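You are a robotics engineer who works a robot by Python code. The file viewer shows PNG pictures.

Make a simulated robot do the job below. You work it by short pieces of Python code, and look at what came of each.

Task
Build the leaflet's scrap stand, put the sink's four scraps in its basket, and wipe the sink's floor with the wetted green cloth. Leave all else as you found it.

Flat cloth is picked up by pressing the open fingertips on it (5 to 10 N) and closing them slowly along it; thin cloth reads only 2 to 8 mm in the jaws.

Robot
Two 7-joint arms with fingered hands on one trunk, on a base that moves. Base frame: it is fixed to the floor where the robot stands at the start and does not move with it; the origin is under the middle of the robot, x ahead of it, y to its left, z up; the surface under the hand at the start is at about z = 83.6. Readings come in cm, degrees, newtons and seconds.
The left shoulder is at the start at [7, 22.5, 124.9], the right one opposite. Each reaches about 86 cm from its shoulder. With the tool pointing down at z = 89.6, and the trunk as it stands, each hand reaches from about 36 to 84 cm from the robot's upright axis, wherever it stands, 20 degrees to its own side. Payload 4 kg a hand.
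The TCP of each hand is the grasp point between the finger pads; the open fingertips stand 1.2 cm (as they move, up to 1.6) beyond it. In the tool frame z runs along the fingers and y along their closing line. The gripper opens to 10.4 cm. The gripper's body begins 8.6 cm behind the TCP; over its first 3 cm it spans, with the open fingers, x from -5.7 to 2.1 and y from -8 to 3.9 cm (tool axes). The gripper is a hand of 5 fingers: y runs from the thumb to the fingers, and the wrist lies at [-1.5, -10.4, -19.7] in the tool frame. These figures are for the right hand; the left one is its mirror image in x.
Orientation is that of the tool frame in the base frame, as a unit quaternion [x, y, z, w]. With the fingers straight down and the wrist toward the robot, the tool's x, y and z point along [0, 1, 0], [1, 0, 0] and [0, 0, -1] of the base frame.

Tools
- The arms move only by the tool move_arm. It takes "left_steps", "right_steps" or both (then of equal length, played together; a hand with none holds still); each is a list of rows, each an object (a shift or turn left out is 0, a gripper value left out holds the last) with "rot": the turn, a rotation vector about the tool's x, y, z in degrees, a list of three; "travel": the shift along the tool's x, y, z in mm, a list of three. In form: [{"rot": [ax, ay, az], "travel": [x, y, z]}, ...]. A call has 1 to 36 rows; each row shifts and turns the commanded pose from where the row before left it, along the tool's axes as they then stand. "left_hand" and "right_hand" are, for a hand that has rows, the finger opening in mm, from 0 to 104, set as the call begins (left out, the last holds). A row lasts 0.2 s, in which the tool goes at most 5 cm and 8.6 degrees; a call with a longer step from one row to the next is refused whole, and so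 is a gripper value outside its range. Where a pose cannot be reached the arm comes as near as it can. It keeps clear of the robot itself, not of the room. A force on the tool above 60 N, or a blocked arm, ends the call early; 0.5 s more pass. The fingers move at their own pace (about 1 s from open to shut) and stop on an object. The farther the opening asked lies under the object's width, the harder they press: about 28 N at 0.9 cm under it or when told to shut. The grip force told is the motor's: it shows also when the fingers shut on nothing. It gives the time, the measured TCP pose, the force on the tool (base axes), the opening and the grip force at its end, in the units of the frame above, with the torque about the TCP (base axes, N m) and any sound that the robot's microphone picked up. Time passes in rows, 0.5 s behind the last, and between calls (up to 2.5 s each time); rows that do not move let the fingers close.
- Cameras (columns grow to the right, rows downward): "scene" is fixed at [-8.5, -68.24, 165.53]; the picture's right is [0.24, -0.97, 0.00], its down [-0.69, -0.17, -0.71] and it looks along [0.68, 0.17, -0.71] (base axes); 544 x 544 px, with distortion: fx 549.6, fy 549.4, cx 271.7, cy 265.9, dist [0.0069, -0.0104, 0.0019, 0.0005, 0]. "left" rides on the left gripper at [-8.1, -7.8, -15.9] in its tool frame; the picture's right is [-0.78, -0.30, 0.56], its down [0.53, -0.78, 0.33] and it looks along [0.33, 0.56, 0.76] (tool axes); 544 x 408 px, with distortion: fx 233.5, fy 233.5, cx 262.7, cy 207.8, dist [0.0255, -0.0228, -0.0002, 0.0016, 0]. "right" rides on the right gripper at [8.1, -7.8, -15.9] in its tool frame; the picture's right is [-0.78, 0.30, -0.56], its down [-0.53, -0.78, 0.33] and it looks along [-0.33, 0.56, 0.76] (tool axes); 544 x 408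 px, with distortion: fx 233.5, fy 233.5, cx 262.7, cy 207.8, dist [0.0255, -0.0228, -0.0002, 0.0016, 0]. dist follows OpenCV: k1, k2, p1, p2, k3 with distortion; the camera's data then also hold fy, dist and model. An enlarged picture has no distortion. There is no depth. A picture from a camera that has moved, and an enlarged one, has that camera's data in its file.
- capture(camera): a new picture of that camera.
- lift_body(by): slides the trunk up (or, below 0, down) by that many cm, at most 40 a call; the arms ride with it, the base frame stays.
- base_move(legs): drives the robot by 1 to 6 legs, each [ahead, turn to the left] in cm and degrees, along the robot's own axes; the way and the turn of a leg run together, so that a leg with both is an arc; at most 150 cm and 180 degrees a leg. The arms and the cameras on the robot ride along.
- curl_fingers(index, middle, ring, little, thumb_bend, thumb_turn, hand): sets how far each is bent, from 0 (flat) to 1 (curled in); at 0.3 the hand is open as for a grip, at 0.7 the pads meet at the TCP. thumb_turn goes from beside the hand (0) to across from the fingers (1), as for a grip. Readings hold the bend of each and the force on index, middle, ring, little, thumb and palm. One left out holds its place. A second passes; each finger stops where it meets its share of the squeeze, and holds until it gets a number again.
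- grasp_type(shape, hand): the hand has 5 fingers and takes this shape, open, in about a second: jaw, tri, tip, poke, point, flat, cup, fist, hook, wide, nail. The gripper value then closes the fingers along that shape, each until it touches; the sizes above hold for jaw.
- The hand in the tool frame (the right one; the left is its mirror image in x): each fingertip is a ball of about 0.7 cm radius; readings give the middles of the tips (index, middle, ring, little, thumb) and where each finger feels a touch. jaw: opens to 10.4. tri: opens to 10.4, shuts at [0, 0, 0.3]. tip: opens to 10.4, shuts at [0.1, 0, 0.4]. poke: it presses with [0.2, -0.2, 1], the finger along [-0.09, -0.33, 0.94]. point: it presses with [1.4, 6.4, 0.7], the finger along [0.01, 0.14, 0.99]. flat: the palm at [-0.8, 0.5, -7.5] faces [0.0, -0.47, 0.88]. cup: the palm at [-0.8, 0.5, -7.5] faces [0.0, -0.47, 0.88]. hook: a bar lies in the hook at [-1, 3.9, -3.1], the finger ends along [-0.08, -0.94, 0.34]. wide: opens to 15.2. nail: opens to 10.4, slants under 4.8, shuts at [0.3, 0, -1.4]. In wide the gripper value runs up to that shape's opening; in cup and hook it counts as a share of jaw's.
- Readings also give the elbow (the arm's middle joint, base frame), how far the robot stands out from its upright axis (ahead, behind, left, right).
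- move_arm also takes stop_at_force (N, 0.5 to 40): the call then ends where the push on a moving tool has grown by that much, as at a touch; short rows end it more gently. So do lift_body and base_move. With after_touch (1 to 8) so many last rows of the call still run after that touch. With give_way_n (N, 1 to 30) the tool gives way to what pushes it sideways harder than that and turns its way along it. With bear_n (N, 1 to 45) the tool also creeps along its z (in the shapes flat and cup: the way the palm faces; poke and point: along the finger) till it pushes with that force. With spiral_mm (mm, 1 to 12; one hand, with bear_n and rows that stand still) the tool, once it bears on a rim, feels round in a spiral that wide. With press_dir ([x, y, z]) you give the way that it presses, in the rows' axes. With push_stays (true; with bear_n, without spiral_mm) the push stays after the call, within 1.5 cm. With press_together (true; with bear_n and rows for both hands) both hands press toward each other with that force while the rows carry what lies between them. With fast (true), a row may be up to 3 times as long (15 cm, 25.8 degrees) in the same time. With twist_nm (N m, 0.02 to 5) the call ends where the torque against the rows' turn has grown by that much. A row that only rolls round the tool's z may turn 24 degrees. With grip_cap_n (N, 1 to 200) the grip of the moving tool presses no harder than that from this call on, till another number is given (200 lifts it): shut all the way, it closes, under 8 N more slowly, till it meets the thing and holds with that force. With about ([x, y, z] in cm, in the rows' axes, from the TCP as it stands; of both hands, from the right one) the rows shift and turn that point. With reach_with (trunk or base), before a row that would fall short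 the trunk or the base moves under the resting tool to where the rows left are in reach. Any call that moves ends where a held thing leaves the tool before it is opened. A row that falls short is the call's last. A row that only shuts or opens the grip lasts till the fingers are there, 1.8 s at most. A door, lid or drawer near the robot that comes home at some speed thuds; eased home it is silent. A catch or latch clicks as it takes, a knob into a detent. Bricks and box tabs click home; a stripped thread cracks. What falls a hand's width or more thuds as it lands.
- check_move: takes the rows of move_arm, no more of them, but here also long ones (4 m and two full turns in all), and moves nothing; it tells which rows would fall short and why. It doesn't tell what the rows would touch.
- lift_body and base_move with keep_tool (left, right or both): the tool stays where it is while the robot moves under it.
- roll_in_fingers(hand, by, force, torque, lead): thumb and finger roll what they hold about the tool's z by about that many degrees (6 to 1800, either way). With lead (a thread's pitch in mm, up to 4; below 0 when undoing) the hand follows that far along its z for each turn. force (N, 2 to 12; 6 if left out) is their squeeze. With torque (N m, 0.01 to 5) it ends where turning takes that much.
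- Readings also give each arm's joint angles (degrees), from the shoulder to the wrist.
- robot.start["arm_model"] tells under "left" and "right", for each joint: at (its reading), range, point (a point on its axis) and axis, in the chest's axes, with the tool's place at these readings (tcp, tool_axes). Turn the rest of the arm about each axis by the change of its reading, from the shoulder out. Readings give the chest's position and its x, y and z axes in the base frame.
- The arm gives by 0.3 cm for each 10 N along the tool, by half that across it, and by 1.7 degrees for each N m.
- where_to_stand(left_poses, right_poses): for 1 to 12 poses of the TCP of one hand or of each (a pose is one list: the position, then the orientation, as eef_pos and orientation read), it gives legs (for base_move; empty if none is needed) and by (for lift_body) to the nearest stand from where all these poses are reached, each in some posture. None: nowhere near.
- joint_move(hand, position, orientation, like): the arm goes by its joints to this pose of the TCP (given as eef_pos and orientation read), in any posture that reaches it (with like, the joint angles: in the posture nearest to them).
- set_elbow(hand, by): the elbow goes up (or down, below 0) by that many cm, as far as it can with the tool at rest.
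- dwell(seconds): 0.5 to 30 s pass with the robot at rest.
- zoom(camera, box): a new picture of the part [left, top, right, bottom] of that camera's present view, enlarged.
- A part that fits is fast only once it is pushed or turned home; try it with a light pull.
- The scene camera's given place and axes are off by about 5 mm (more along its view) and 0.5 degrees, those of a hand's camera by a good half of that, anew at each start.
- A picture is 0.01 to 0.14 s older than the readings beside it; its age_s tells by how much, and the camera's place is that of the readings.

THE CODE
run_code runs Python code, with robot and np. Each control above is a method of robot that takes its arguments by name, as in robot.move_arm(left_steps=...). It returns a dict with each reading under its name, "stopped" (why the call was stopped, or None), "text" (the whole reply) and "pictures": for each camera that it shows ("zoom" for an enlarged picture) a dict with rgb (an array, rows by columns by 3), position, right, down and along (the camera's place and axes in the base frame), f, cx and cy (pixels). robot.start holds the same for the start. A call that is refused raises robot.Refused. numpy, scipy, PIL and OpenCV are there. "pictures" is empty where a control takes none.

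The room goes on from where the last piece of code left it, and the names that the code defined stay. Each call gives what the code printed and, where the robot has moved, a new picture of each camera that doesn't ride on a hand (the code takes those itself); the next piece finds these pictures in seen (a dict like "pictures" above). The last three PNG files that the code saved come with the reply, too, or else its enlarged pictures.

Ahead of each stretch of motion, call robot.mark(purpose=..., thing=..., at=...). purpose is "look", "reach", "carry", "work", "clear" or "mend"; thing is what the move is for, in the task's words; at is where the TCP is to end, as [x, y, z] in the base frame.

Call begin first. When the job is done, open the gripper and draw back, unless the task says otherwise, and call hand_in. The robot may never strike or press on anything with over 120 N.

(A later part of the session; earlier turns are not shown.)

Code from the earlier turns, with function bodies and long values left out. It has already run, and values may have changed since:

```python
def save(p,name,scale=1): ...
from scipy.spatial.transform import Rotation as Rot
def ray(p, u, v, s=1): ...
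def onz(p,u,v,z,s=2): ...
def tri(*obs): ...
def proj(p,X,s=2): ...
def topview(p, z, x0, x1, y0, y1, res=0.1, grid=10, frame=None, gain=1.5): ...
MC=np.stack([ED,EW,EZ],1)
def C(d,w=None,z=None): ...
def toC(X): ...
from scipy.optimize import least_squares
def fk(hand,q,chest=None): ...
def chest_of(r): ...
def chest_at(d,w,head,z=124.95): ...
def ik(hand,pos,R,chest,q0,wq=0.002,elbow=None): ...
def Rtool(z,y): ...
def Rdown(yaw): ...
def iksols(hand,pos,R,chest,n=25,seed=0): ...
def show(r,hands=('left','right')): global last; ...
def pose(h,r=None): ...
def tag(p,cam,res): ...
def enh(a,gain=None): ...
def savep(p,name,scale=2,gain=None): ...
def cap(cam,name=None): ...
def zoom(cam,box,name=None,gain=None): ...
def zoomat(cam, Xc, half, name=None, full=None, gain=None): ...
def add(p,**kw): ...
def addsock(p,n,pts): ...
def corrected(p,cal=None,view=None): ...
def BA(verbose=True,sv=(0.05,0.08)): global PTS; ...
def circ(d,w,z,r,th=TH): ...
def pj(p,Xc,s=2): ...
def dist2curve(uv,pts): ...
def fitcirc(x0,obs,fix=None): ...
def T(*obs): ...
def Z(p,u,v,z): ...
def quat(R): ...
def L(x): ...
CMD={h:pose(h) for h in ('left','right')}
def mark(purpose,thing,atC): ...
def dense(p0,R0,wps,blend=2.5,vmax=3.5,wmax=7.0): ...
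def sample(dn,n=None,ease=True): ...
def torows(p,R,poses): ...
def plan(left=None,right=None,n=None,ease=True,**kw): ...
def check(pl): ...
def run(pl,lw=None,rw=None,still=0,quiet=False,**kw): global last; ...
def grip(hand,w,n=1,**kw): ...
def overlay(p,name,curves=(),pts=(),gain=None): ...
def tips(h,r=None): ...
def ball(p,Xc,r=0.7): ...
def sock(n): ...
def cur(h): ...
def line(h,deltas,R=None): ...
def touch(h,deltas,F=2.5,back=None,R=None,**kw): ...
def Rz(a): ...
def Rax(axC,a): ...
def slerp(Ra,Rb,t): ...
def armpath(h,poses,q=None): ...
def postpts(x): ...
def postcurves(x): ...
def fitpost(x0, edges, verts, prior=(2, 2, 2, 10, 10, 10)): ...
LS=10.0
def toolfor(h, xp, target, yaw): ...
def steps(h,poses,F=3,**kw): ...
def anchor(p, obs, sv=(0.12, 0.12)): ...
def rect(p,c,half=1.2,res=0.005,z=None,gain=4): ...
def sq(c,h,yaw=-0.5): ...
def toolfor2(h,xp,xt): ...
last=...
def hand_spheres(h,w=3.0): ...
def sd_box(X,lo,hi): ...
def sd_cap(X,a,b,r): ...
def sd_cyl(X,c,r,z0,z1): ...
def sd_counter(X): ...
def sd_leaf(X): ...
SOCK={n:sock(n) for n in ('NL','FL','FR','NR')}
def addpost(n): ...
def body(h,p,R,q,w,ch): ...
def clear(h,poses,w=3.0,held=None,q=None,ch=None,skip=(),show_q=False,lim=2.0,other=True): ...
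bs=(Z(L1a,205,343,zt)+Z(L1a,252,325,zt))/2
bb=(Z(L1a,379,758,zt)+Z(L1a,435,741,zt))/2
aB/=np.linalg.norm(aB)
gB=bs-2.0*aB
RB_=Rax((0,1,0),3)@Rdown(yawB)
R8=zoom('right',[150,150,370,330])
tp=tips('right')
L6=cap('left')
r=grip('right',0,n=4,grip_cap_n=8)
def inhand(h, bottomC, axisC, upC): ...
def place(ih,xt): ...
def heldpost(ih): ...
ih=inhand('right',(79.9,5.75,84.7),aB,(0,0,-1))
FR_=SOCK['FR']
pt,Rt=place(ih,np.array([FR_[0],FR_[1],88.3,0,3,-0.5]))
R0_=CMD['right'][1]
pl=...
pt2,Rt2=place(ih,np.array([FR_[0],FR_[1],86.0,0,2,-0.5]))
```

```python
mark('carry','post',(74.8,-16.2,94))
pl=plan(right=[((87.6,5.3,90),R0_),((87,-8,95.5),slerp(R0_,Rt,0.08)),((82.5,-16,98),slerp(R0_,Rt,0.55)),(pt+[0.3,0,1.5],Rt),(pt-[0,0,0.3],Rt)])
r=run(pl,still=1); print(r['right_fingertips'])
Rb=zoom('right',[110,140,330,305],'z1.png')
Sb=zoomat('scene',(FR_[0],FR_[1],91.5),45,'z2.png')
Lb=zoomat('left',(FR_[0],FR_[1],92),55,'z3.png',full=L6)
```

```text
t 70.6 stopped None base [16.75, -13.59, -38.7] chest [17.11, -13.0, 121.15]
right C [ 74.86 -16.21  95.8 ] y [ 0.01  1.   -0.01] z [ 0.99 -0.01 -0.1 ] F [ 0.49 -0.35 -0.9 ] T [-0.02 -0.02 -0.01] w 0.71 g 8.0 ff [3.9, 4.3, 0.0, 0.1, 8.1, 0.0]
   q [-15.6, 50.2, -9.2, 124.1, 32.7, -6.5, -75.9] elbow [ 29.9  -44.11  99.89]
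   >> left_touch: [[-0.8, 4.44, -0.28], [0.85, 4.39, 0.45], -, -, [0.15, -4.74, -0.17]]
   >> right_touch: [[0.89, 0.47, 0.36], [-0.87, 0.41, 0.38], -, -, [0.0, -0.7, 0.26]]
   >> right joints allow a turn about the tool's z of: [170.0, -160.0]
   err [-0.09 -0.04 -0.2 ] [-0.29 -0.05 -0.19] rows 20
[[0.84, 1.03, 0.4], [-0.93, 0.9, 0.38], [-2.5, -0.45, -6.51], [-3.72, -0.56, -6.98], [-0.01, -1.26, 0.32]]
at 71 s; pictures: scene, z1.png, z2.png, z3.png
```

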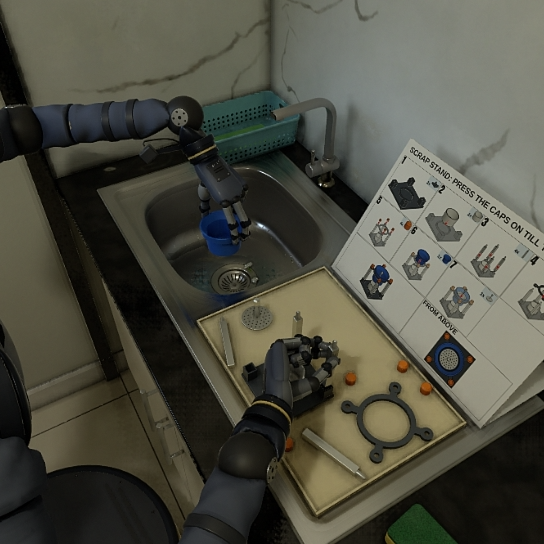

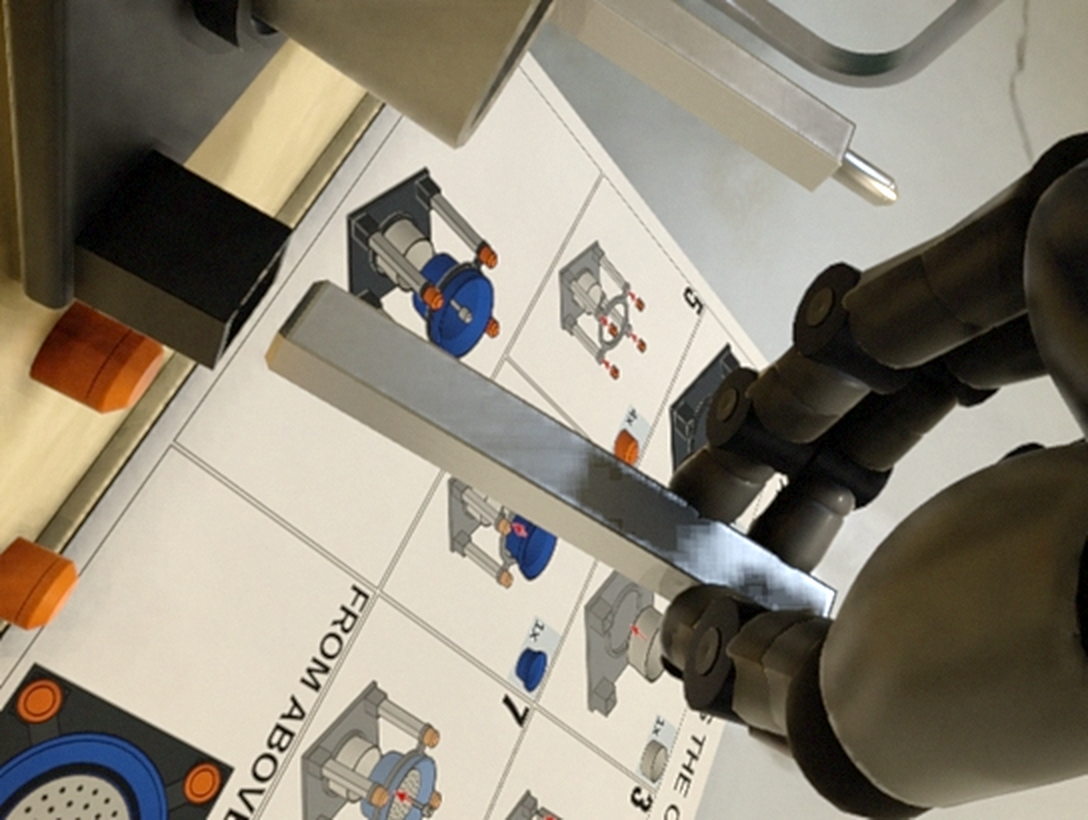

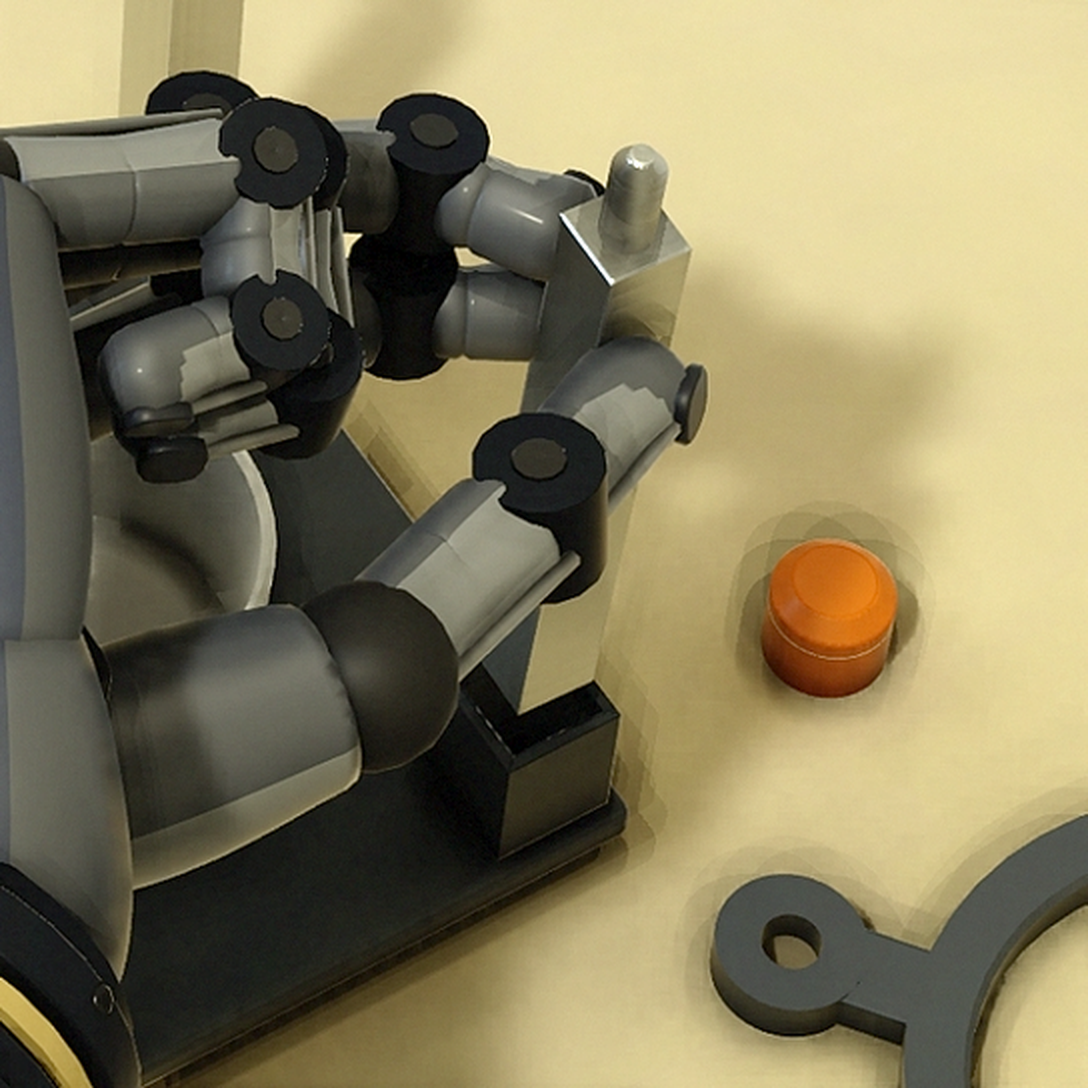

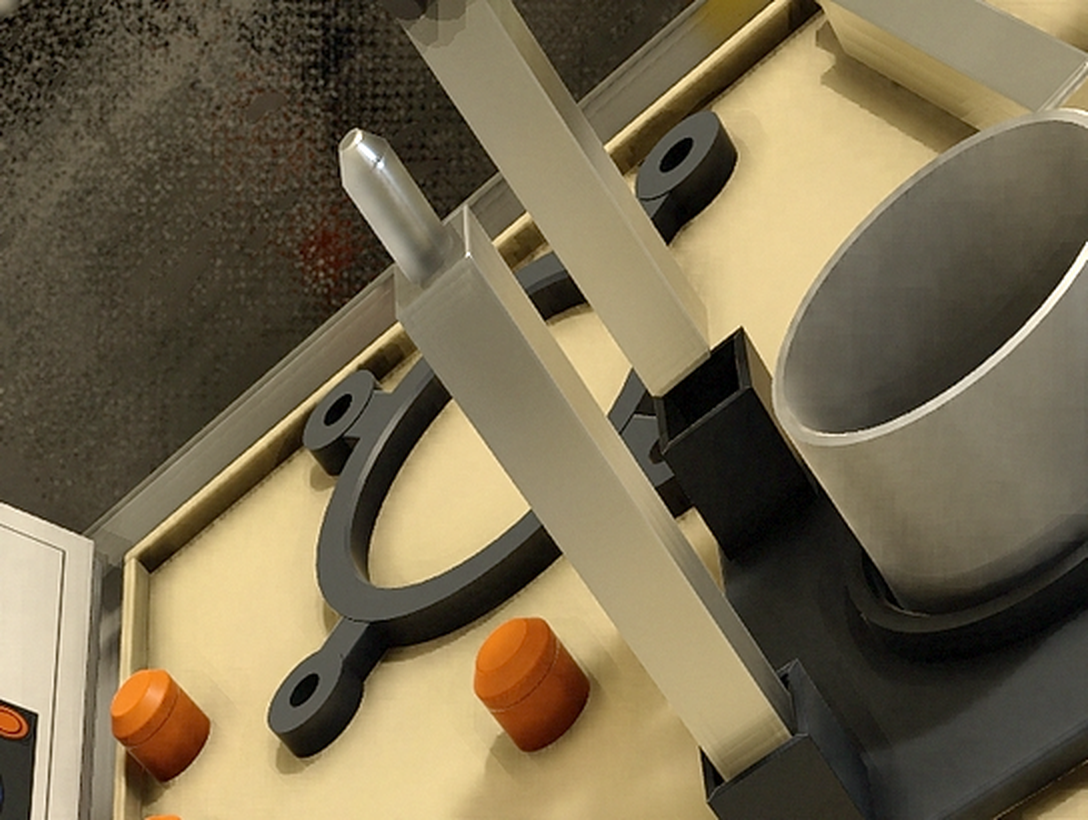

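```python
anchor(Rb,[('sFR1',(291,229)),('sFR4',(231,316)),('sFR3',(214,369)),('lfDiv',(174,443))])
anchor(Lb,[('sFR1',(752,385)),('sFR2',(664,453)),('sFR4',(742,328)),('h2',(304,688)),('h3',(338,409)),('h4',(675,153)),('sFL1',(806,734)),('sFL2',(707,802))])
print(pj(Sb,[PTS['sFR4'],PTS['sFR3'],PTS['h1']]))
xp=fitpost([FR_[0],FR_[1],88,0,3,-0.5],
 [(Rb,(-1,1),[(330,282),(500,385),(660,485)]),(Rb,(-1,-1),[(283,334),(480,455),(690,582)]),(Rb,(1,-1),[(272,368),(460,478),(660,594)]),
  (Sb,(-1,-1),[(520,705)]),(Sb,(1,-1),[(597,672),(612,590)]),(Sb,(-1,1),[(527,385)]),
  (Lb,(1,1),[(412,40),(530,212),(653,392)]),(Lb,(-1,1),[(497,20),(600,183),(708,353)]),(Lb,(-1,-1),[(515,8),(700,296)])],
 [(Sb,(-.6,.6,LS),(561,213)),(Sb,(-.6,-.6,LS),(612,280)),(Sb,(.6,-.6,LS),(691,248)),(Rb,(-.6,-.6,.1),(283,334))])
print(xp[:3]-FR_)
```

```text
anchor right70.6 [-0.14 -0.15 -0.19  0.02  0.04  0.03] [ 4. -1. -4.  4. -1. -2. -1. -1.]
anchor left70.6 [ 0.05  0.02 -0.08 -0.01  0.01 -0.04] [-0.  2. -1.  1.  0.  0.  1.  2. -0. -2.  0. -1.  0. -1.  0.  0.]
[[507.63 772.95]
 [618.45 716.68]
 [790.07 939.06]]
post [ 75.28 -16.17  87.7    1.5    2.24  -2.24] sd [0.01 0.02 0.03 0.16 0.16 0.71] res [ 1.  0.  2. -3.  1.  3. -2. -1. -1.  1.  3. -1.  2.  3.  3.  2.  1. -2. -5.  2.  1. -1.  1. -0.  4.  1.  1.  2.  4.]
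[-0.02 -0.03  0.66]
at 71 s; pictures: none, as the robot has not moved
```

```python
ps=[toolfor2('right',xp,np.array([FR_[0],FR_[1],FR_[2]+dz,t1,t2,-1])) for dz,t1,t2 in [(0.35,1,2.5),(0.12,0.6,2.5),(-0.05,0.5,2.5),(-0.22,0.5,2.5),(-0.5,0.3,2.5),(-0.85,0,2.3),(-1.2,0,2.0)]]
clear('right',ps[-1:],0.7,lim=2)
r=steps('right',ps,F=3); print(r['right_fingertips'])
Rb2=zoom('right',[110,140,330,305],'z1.png')
```

```text
clearances<2: {('counter', 'cam'): (1.3, 0)}
t 72.3 stopped stopped in row 6 (right hand): the force on the tool changed by as much as was asked; the commanded pose now lies on the row's line, as far along as the tool got base [16.75, -13.59, -38.7] chest [17.1, -12.98, 121.15]
right C [ 74.92 -15.96  95.26] y [-0.01  1.   -0.02] z [ 0.99  0.01 -0.11] F [-0.85  0.42  2.3 ] T [ 0.    0.   -0.02] w 0.8 g 7.8 ff [4.7, 3.9, 0.0, 0.0, 8.4, 0.0]
   q [-14.2, 52.6, -11.7, 122.8, 33.4, -5.0, -75.4] elbow [ 30.75 -44.79 100.99]
   >> left_touch: [[-0.82, 4.44, -0.33], [0.89, 4.4, 0.34], -, -, [-0.02, -4.65, -0.2]]
   >> right_touch: [[0.87, 0.34, 0.33], [-0.86, 0.33, 0.39], -, -, [-0.04, -0.82, 0.29]]
   >> right joints allow a turn about the tool's z of: [170.0, -170.0]
   >> stopped in row 6 (right hand): the force on the tool changed by as much as was asked; the commanded pose now lies on the row's line, as far along as the tool got
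   cmd [ 75.01 -16.01  95.26]
[[0.88, 0.89, 0.35], [-0.78, 1.02, 0.4], [-2.5, -0.45, -6.51], [-3.72, -0.56, -6.98], [-0.01, -1.26, 0.32]]
at 72 s; pictures: scene, z1.png
```

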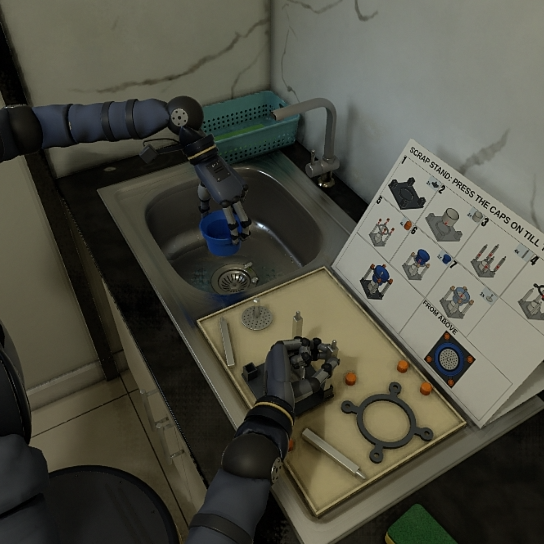

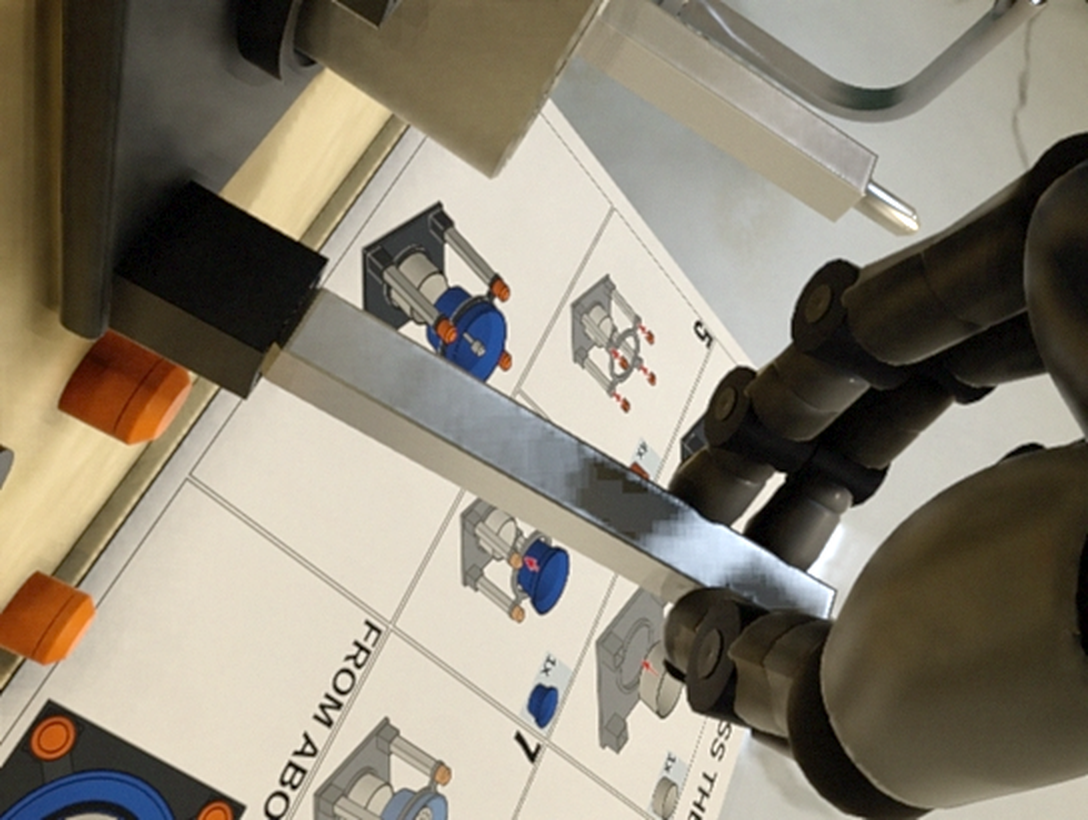

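```python
a=zoomat('left',FR_,22,'z1.png',full=L6,gain=3)
b=zoomat('right',FR_,30,'z2.png',gain=3)
c=zoomat('scene',FR_,20,'z3.png',gain=3)
```

```text
at 72 s; pictures: z1.png, z2.png, z3.png
```

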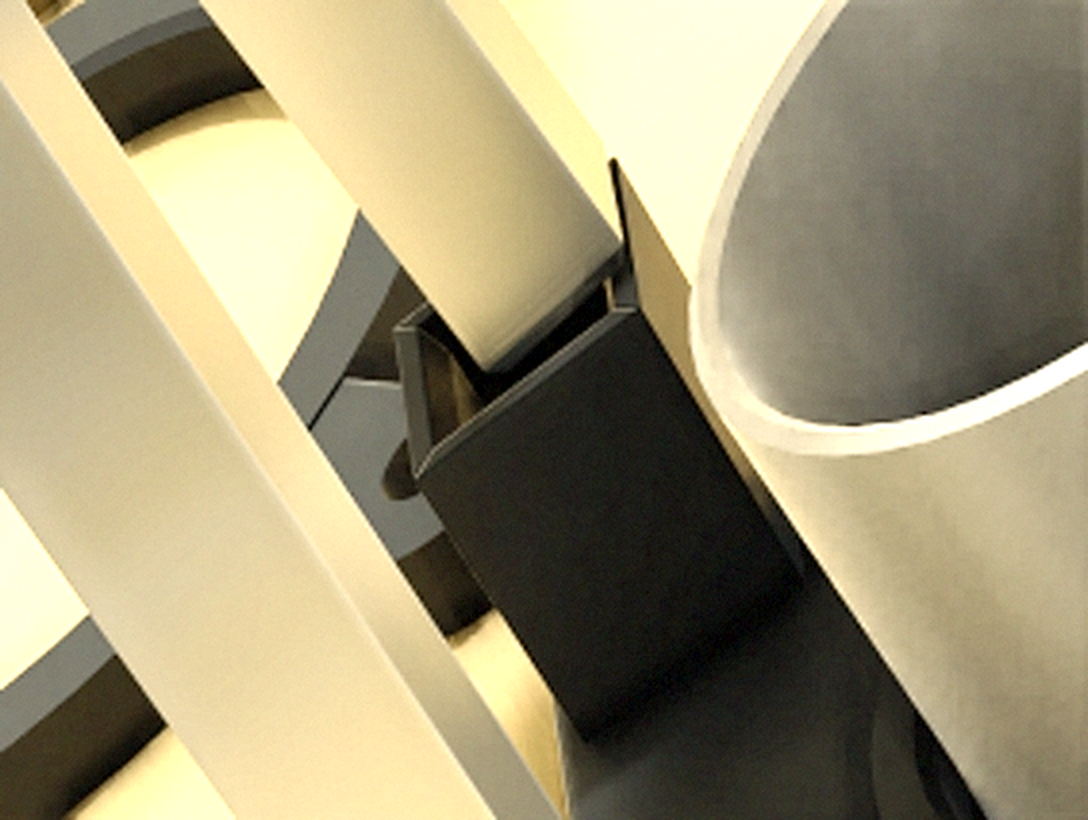

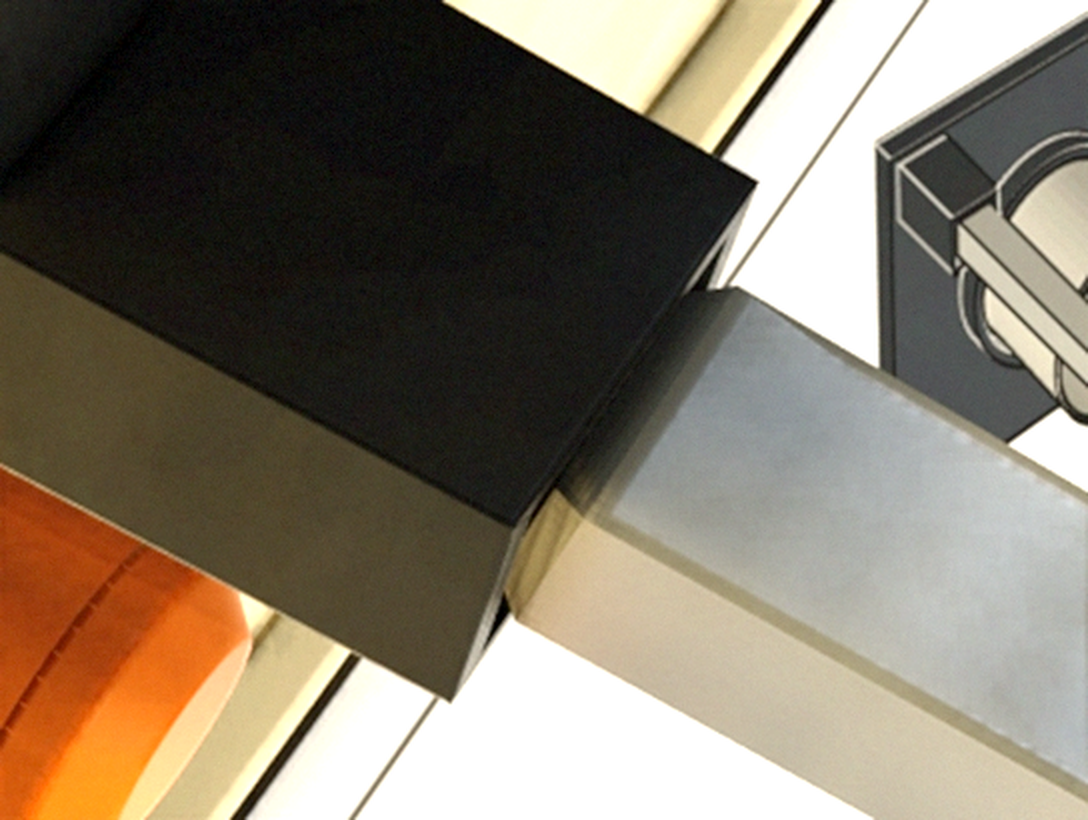

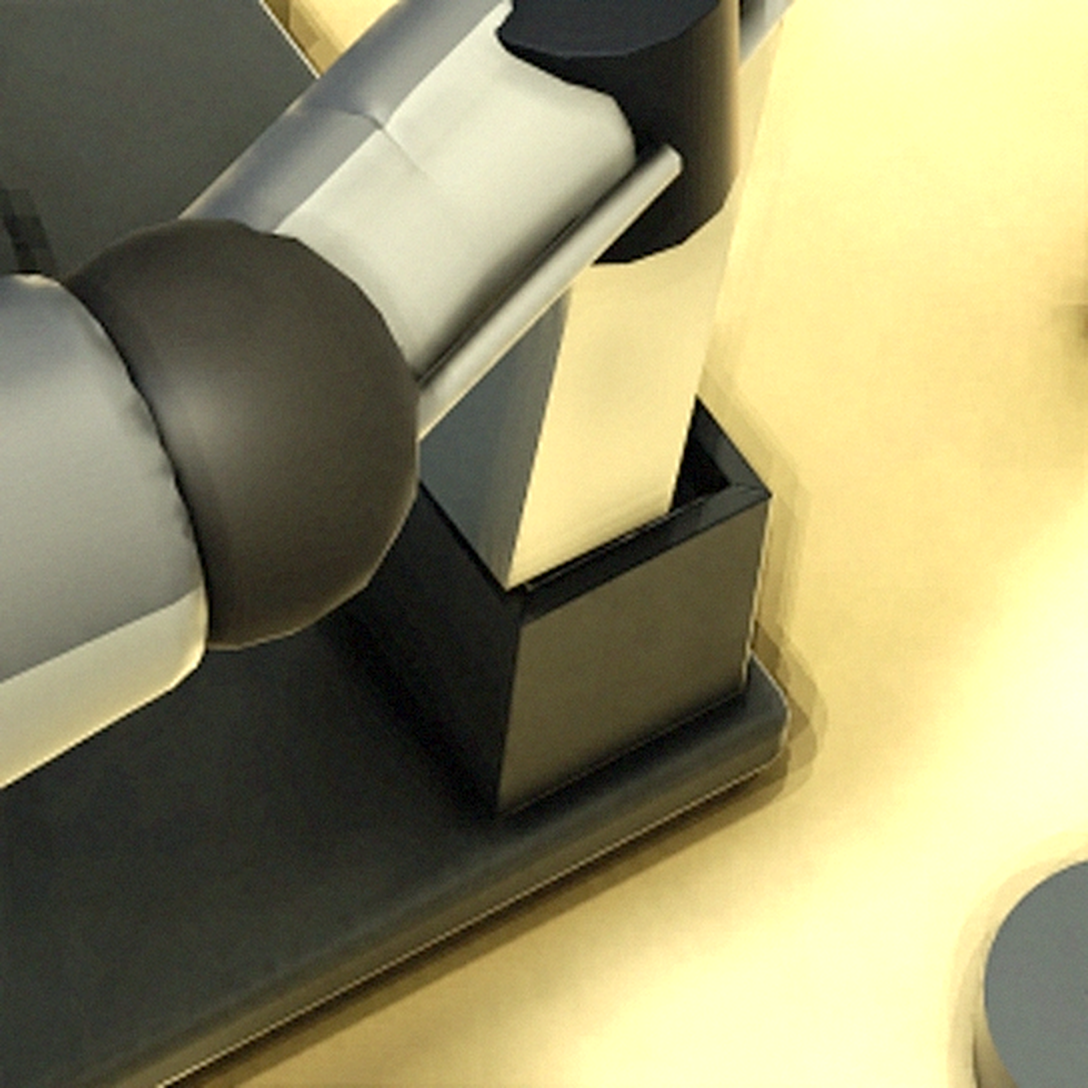

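```python
anchor(a,[('sFR1',(640,309)),('sFR2',(414,480)),('sFR3',(393,328)),('sFR4',(614,158))])
anchor(b,[('sFR1',(757,181)),('sFR4',(514,526)),('sFR3',(451,702))])
xp=fitpost([FR_[0]-0.3,FR_[1]-0.2,87.05,-1,5,-1],
 [(a,(1,1),[(202,0),(478,365)]),(a,(-1,1),[(443,0),(620,238)]),(a,(-1,-1),[(497,0),(610,157)]),
  (b,(-1,1),[(740,288),(1088,490)]),(b,(-1,-1),[(590,522),(1088,790)]),(b,(1,-1),[(520,622),(875,818)]),
  (c,(-1,-1),[(508,580),(567,295)]),(c,(1,-1),[(669,510),(720,290)]),
  (Rb2,(-1,1),[(500,397),(660,490)]),(Rb2,(1,-1),[(460,480),(655,592)])],
 [(b,(-.6,.6,.2),(740,288)),(b,(-.6,-.6,.2),(583,518))],prior=(1,1,1,3,3,3))
print(xp[:3]-FR_, pj(c,[PTS['sFR4'],PTS['sFR3']]))
```

```text
anchor left72.3 [-0.07 -0.09 -0.08  0.09 -0.08  0.02] [-3. -1.  1. -4.  3.  2. -1.  2.]
anchor right72.3 [ 0.11 -0.17 -0.17  0.07 -0.03 -0.04] [ 1.  3.  0. -2. -2. -1.]
post [ 74.95 -16.29  86.98  -1.19   4.5    0.13] sd [0.01 0.01 0.01 0.16 0.21 0.28] res [  4.   2.  -1.   3.  -1.  -1.   2.   1.  -1. -10.  -2.  -1.   3.   2.   4.   6.   6.   6.  -6.  -1.  -1.  -2.   1.   2.]
[-0.34 -0.14 -0.06] [[516.23 623.59]
 [765.53 497.  ]]
at 72 s; pictures: none, as the robot has not moved
```

```python
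def basemodel(x):
    out={}; a=np.radians(x[3]); Rm=np.array([[np.cos(a),-np.sin(a),0],[np.sin(a),np.cos(a),0],[0,0,1]])
    for n,(sd,sw) in dict(NL=(-1,1),FL=(1,1),FR=(1,-1),NR=(-1,-1)).items():
        out[n]=x[:3]+Rm@[4.6*sd,4.6*sw,0]
        for i,(u,v) in enumerate([(-1,1),(1,1),(1,-1),(-1,-1)]): out['s%s%d'%(n,i+1)]=x[:3]+Rm@[4.6*sd+.9*u,4.6*sw+.9*v,0]
    return out
s=least_squares(lambda x:np.concatenate([v-PTS[k] for k,v in basemodel(x).items() if k[0]=='s']),[70.7,-11.4,87,0]); XB=s.x; print(XB,np.abs(s.fun).max())
def setbase(x):
    for k,v in basemodel(x).items():
        if k[0]=='s': PTS[k]=v
        else: SOCK[k]=v
setbase(XB); print(SOCK['FR'],FR_); FR_=SOCK['FR']
xp[1]-=0.03
mark('mend','post',(74.8,-16.2,94))
ps=[toolfor2('right',xp,np.array([FR_[0]+dx,FR_[1]+dy,FR_[2]+dz,t1,t2,-0.3])) for dx,dy,dz,t1,t2 in [(-0.33,-0.2,0.2,-2.5,5),(-0.2,-0.15,0.2,-5.5,5.5),(-0.08,-0.06,0.08,-5.5,5.5),(0.02,0.02,-0.03,-5.5,5.5),(0.04,0.04,-0.15,-5,5),(0.03,0.03,-0.3,-4,4)]]
r=run({'right':ps}); print(r['right_fingertips'])
a=zoomat('left',FR_,22,'z1.png',full=L6,gain=3)
b=zoomat('right',FR_,30,'z2.png',gain=3)
```

```text
[ 70.74 -11.49  87.08  -0.59] 0.0988134955302371
[ 75.29 -16.14  87.08] [ 75.29 -16.14  87.04]
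t 74.0 stopped None base [16.75, -13.59, -38.7] chest [17.1, -12.99, 121.15]
right C [ 75.29 -15.31  95.  ] y [-0.    1.   -0.07] z [ 0.99 -0.   -0.1 ] F [-0.07 -0.92 -0.4 ] T [-0.03  0.01 -0.03] w 0.63 g 7.8 ff [3.6, 4.2, 0.0, 0.1, 8.2, 0.0]
   q [-12.6, 50.3, -12.2, 123.3, 30.6, -9.1, -77.0] elbow [ 31.1  -44.01 100.11]
   >> left_touch: [[-0.81, 4.44, -0.3], [0.85, 4.38, 0.35], -, -, [-0.01, -4.71, -0.2]]
   >> right_touch: [[0.87, 0.41, 0.27], [-0.8, 0.34, 0.42], -, -, [0.08, -0.8, 0.32]]
   >> right joints allow a turn about the tool's z of: [170.0, -160.0]
   err [-0.02  0.08 -0.04] [-0.42  0.01 -0.22] rows 6
[[0.88, 0.89, 0.35], [-0.77, 0.88, 0.42], [-2.5, -0.45, -6.51], [-3.72, -0.56, -6.98], [0.07, -1.33, 0.4]]
at 74 s; pictures: scene, z1.png, z2.png
```

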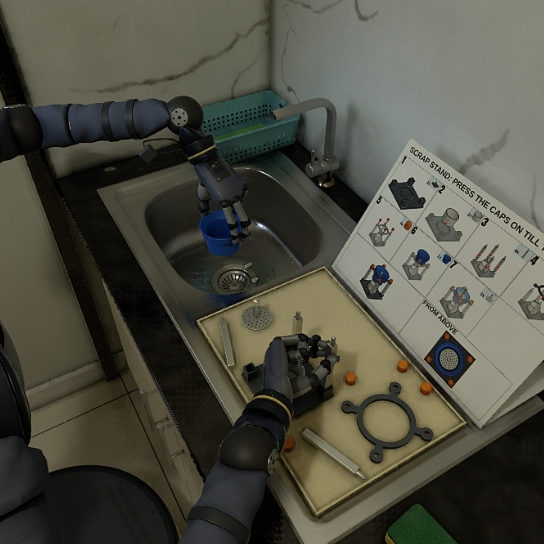

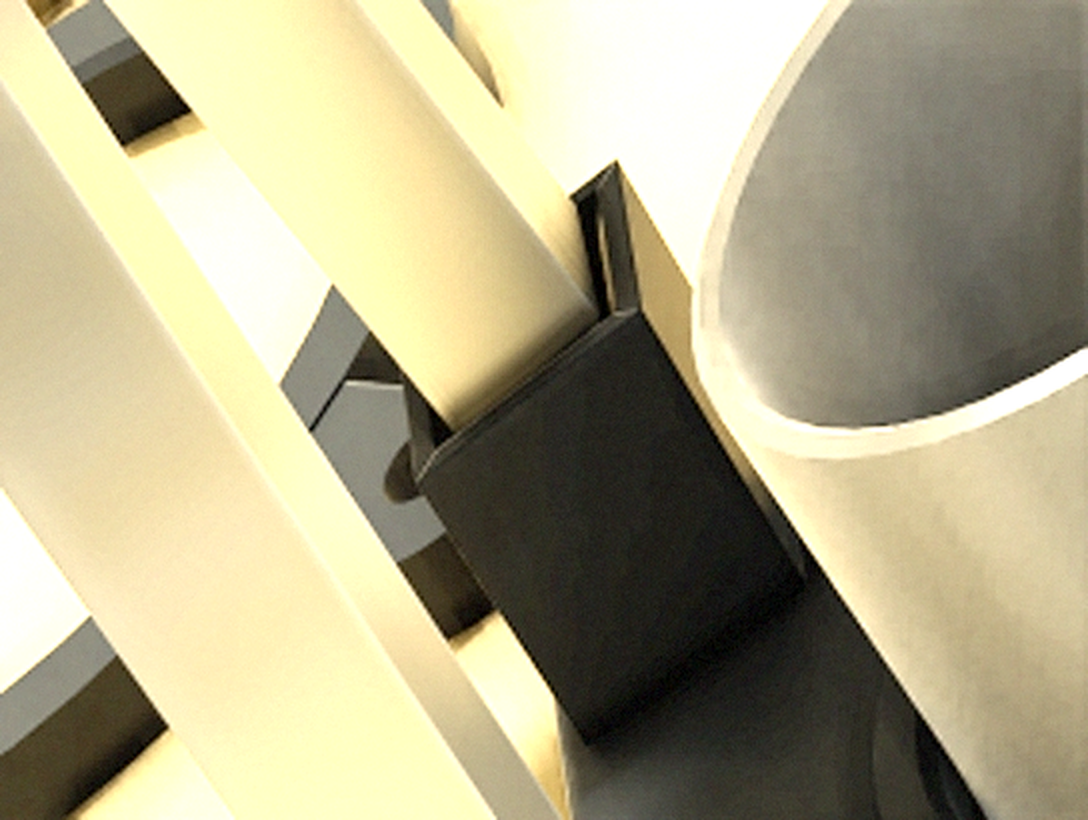

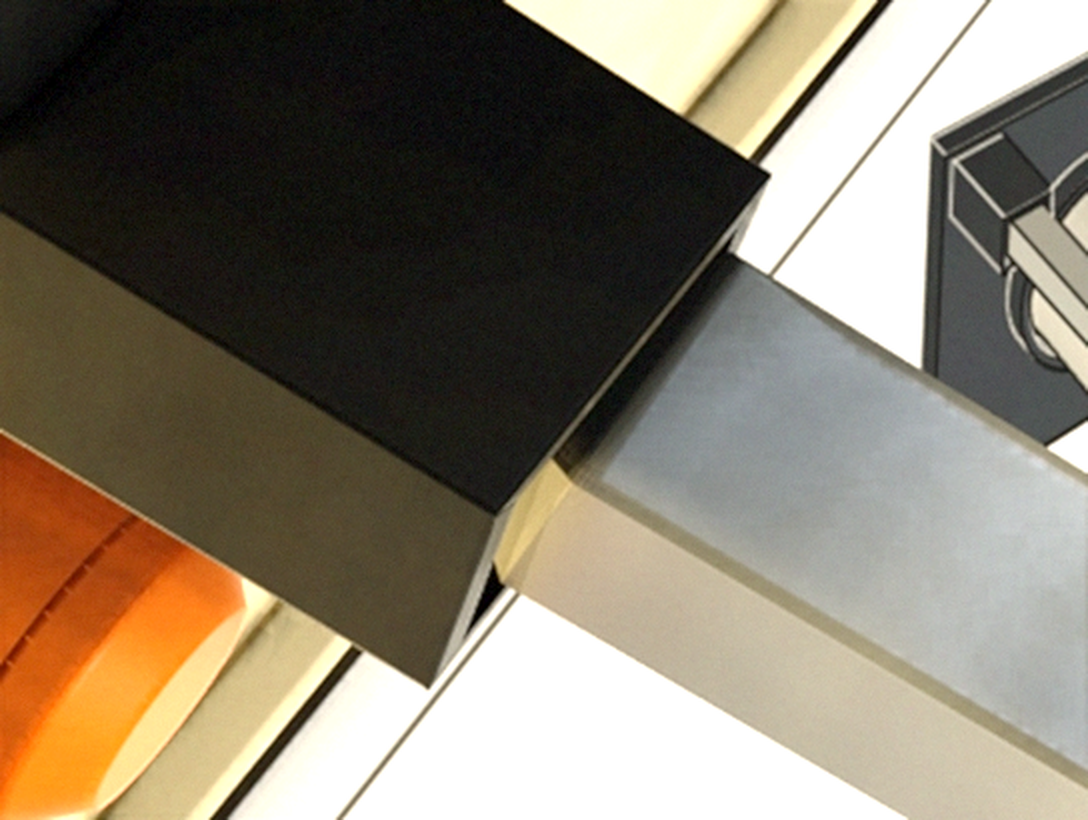

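```python
mark('carry','post',(75,-16,93.9))
xc=np.array([FR_[0]+0.03,FR_[1]+0.03,FR_[2]-0.25,-4,4,-0.3])
ps=[toolfor2('right',xc,np.array([FR_[0]+0.02,FR_[1]+0.02,FR_[2]+dz,t1,t2,-0.3])) for dz,t1,t2 in [(-0.4,-3.5,3.5),(-0.6,-2,3),(-0.85,-1,2.3),(-1.15,0,2),(-1.4,0,1.6)]]
clear('right',ps[-1:],0.7,lim=2)
r=steps('right',ps,F=3.5); print(r['right_fingertips'])
b=zoom('right',[110,140,330,305],'z1.png')
```

```text
clearances<2: {('counter', 'cam'): (0.1, 0)}
t 75.5 stopped None base [16.75, -13.59, -38.7] chest [17.1, -12.99, 121.15]
right C [ 74.97 -15.87  93.88] y [-0.  1. -0.] z [ 1.    0.   -0.06] F [ 0.64 -0.64  1.4 ] T [-0.02 -0.04 -0.01] w 0.66 g 8.1 ff [3.2, 4.7, 0.0, 0.0, 8.2, 0.0]
   q [-15.0, 49.8, -13.1, 119.9, 30.4, 0.3, -77.0] elbow [ 29.85 -44.07  99.74]
   >> left_touch: [[-0.75, 4.49, -0.28], [0.78, 4.43, 0.31], -, -, [0.09, -4.7, -0.33]]
   >> right_touch: [[0.96, 0.44, 0.28], [-0.91, 0.44, 0.42], -, -, [-0.04, -0.85, 0.29]]
   >> right joints allow a turn about the tool's z of: [190.0, -170.0]
   cmd [ 74.95 -15.97  93.91]
[[0.88, 0.89, 0.35], [-0.9, 0.97, 0.42], [-2.5, -0.45, -6.51], [-3.72, -0.56, -6.98], [0.1, -1.3, 0.3]]
at 75 s; pictures: scene, z1.png
```

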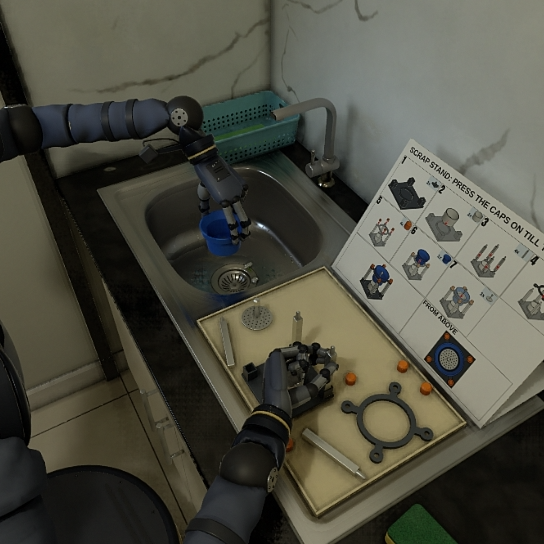

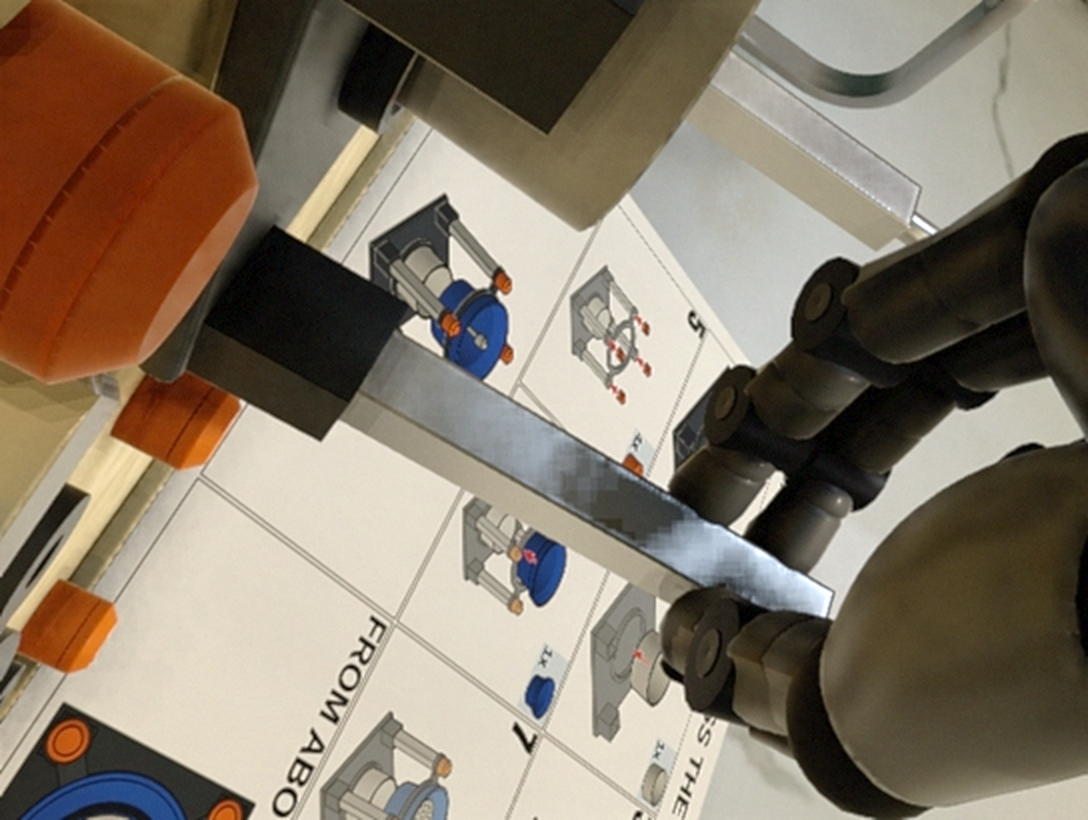

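```python
mark('clear','post',(71.5,-17,96))
r=grip('right',30,n=2,quiet=True); show(r,('right',))
b=zoom('right',[110,140,330,305],'z1.png')
Sb=zoomat('scene',(FR_[0],FR_[1],91.5),45,'z2.png')
addpost('FR')
ch=chest_of(last)
for k,(p,R) in {'NLup+d':(C(65.5,-6.85,94),Rtool([1,0,0],[0,-1,0])),'NRup+w':(C(66.1,-16.7,94),Rtool([0,1,0],[1,0,0])),'Apick':(C(66.9,4.5,85.4),Rdown(-19)),'NRdn':(C(65.5,-16,94),Rtool([1,0,-.06],[0,1,0]))}.items():
    s=iksols('right',p,R,ch,12); print(k)
    for e,q,m in s: print('   ',e.round(0),q.round(0),round(m))
```

```text
t 77.1 stopped None base [16.75, -13.59, -38.7] chest [17.11, -12.99, 121.15]
right C [ 74.97 -15.86  93.85] y [-0.  1. -0.] z [ 1.    0.   -0.06] F [ 0.49 -0.21 -0.7 ] T [ 0.01  0.01 -0.04] w 2.82 g 0.0 ff [0.0, 0.0, 0.0, 0.0, 0.0, 0.1]
   q [-15.0, 49.8, -13.1, 119.9, 30.4, 0.3, -77.0] elbow [ 29.85 -44.07  99.74]
   >> left_touch: [[-0.82, 4.5, -0.26], [0.8, 4.39, 0.31], -, -, [0.06, -4.69, -0.26]]
   >> right joints allow a turn about the tool's z of: [190.0, -170.0]
NLup+d
    [ 36. -26.  89.] [   5.   16.  -62.  112.  -81. -108.  170.] 2
    [ 39. -27.  90.] [  11.   19.  -69.  112.  -76. -115.  171.] 0
    [ 39. -27.  90.] [ 12.  19. -69. 112. 104. 115.  -9.] 0
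    [ 20. -14.  90.] [ -21.   -9.  -32.  112. -106.  -70.  172.] 0
NRup+w
    [ 28. -23.  89.] [  -9.    5.   34.  106.  -83.   78. -169.] 3
    [ 39. -10.  90.] [  15.  -16.   64.  106. -108.  112. -172.] 0
    [ 25. -30.  90.] [ -15.   17.   24.  106.  -72.   64. -172.] 0
    [ 25. -38.  95.] [-21.  33.  13. 106. 126. -48.  -2.] 38
    [ 27. -45. 102.] [-24.  52.  -1. 106. -22.  36. 154.] 18
    [ 38. -50. 114.] [  17.   79.  -66.  106. -137.  -43.  -77.] 27
    [ 38. -50. 114.] [  23.   80.  -73.  106. -135.  -44.  -79.] 29
    [ 40. -50. 115.] [  44.   80.  -96.  106. -130.  -46.  -82.] 34
    [ 41. -50. 116.] [  57.   79. -111.  106. -126.  -48.  -84.] 36
    [ 44. -49. 118.] [  82.   75. -141.  106.   62.   54.   91.] 6
Apick
    [31. -5. 91.] [  1. -23. -26. 111. -47. -91.  35.] 0
    [ 45. -19.  91.] [  23.    5.  -50.  111.  164.  111. -112.] 0
    [ 51. -23.  96.] [  37.   14.  -65.  111.    2. -113.   86.] 2
    [ 56. -24. 101.] [  49.   18.  -78.  111. -164.  111.  -79.] 0
    [ 60. -24. 107.] [  64.   19.  -93.  111. -151.  106.  -65.] 9
    [ 63. -22. 115.] [  79.   16. -109.  111. -138.   96.  -52.] 19
NRdn
    [22. -8. 91.] [ -18.  -23.   38.  132.   77.  -76. -163.] 0
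    [ 16. -19.  92.] [-29.  -3.  23. 132. -95.  52.  21.] 12
    [ 15. -26.  93.] [ -34.    9.   16.  132.   89.  -38. -158.] 12
    [ 15. -29.  94.] [-35.  14.  14. 132. -89.  33.  22.] 12
    [ 15. -31.  95.] [-36.  18.  12. 132. -87.  28.  22.] 12
    [ 32. -50. 111.] [ 158.  105.  147.  132.   89.   34. -133.] 0
    [ 37. -50. 114.] [  14.   81.  -73.  132.   93.   44. -133.] 12
    [ 39. -50. 116.] [  49.   80. -110.  132.  -85.  -49.   48.] 12
    [ 42. -50. 117.] [  70.   78. -134.  132.   96.   54. -132.] 12
at 77 s; pictures: scene, z1.png, z2.png
```

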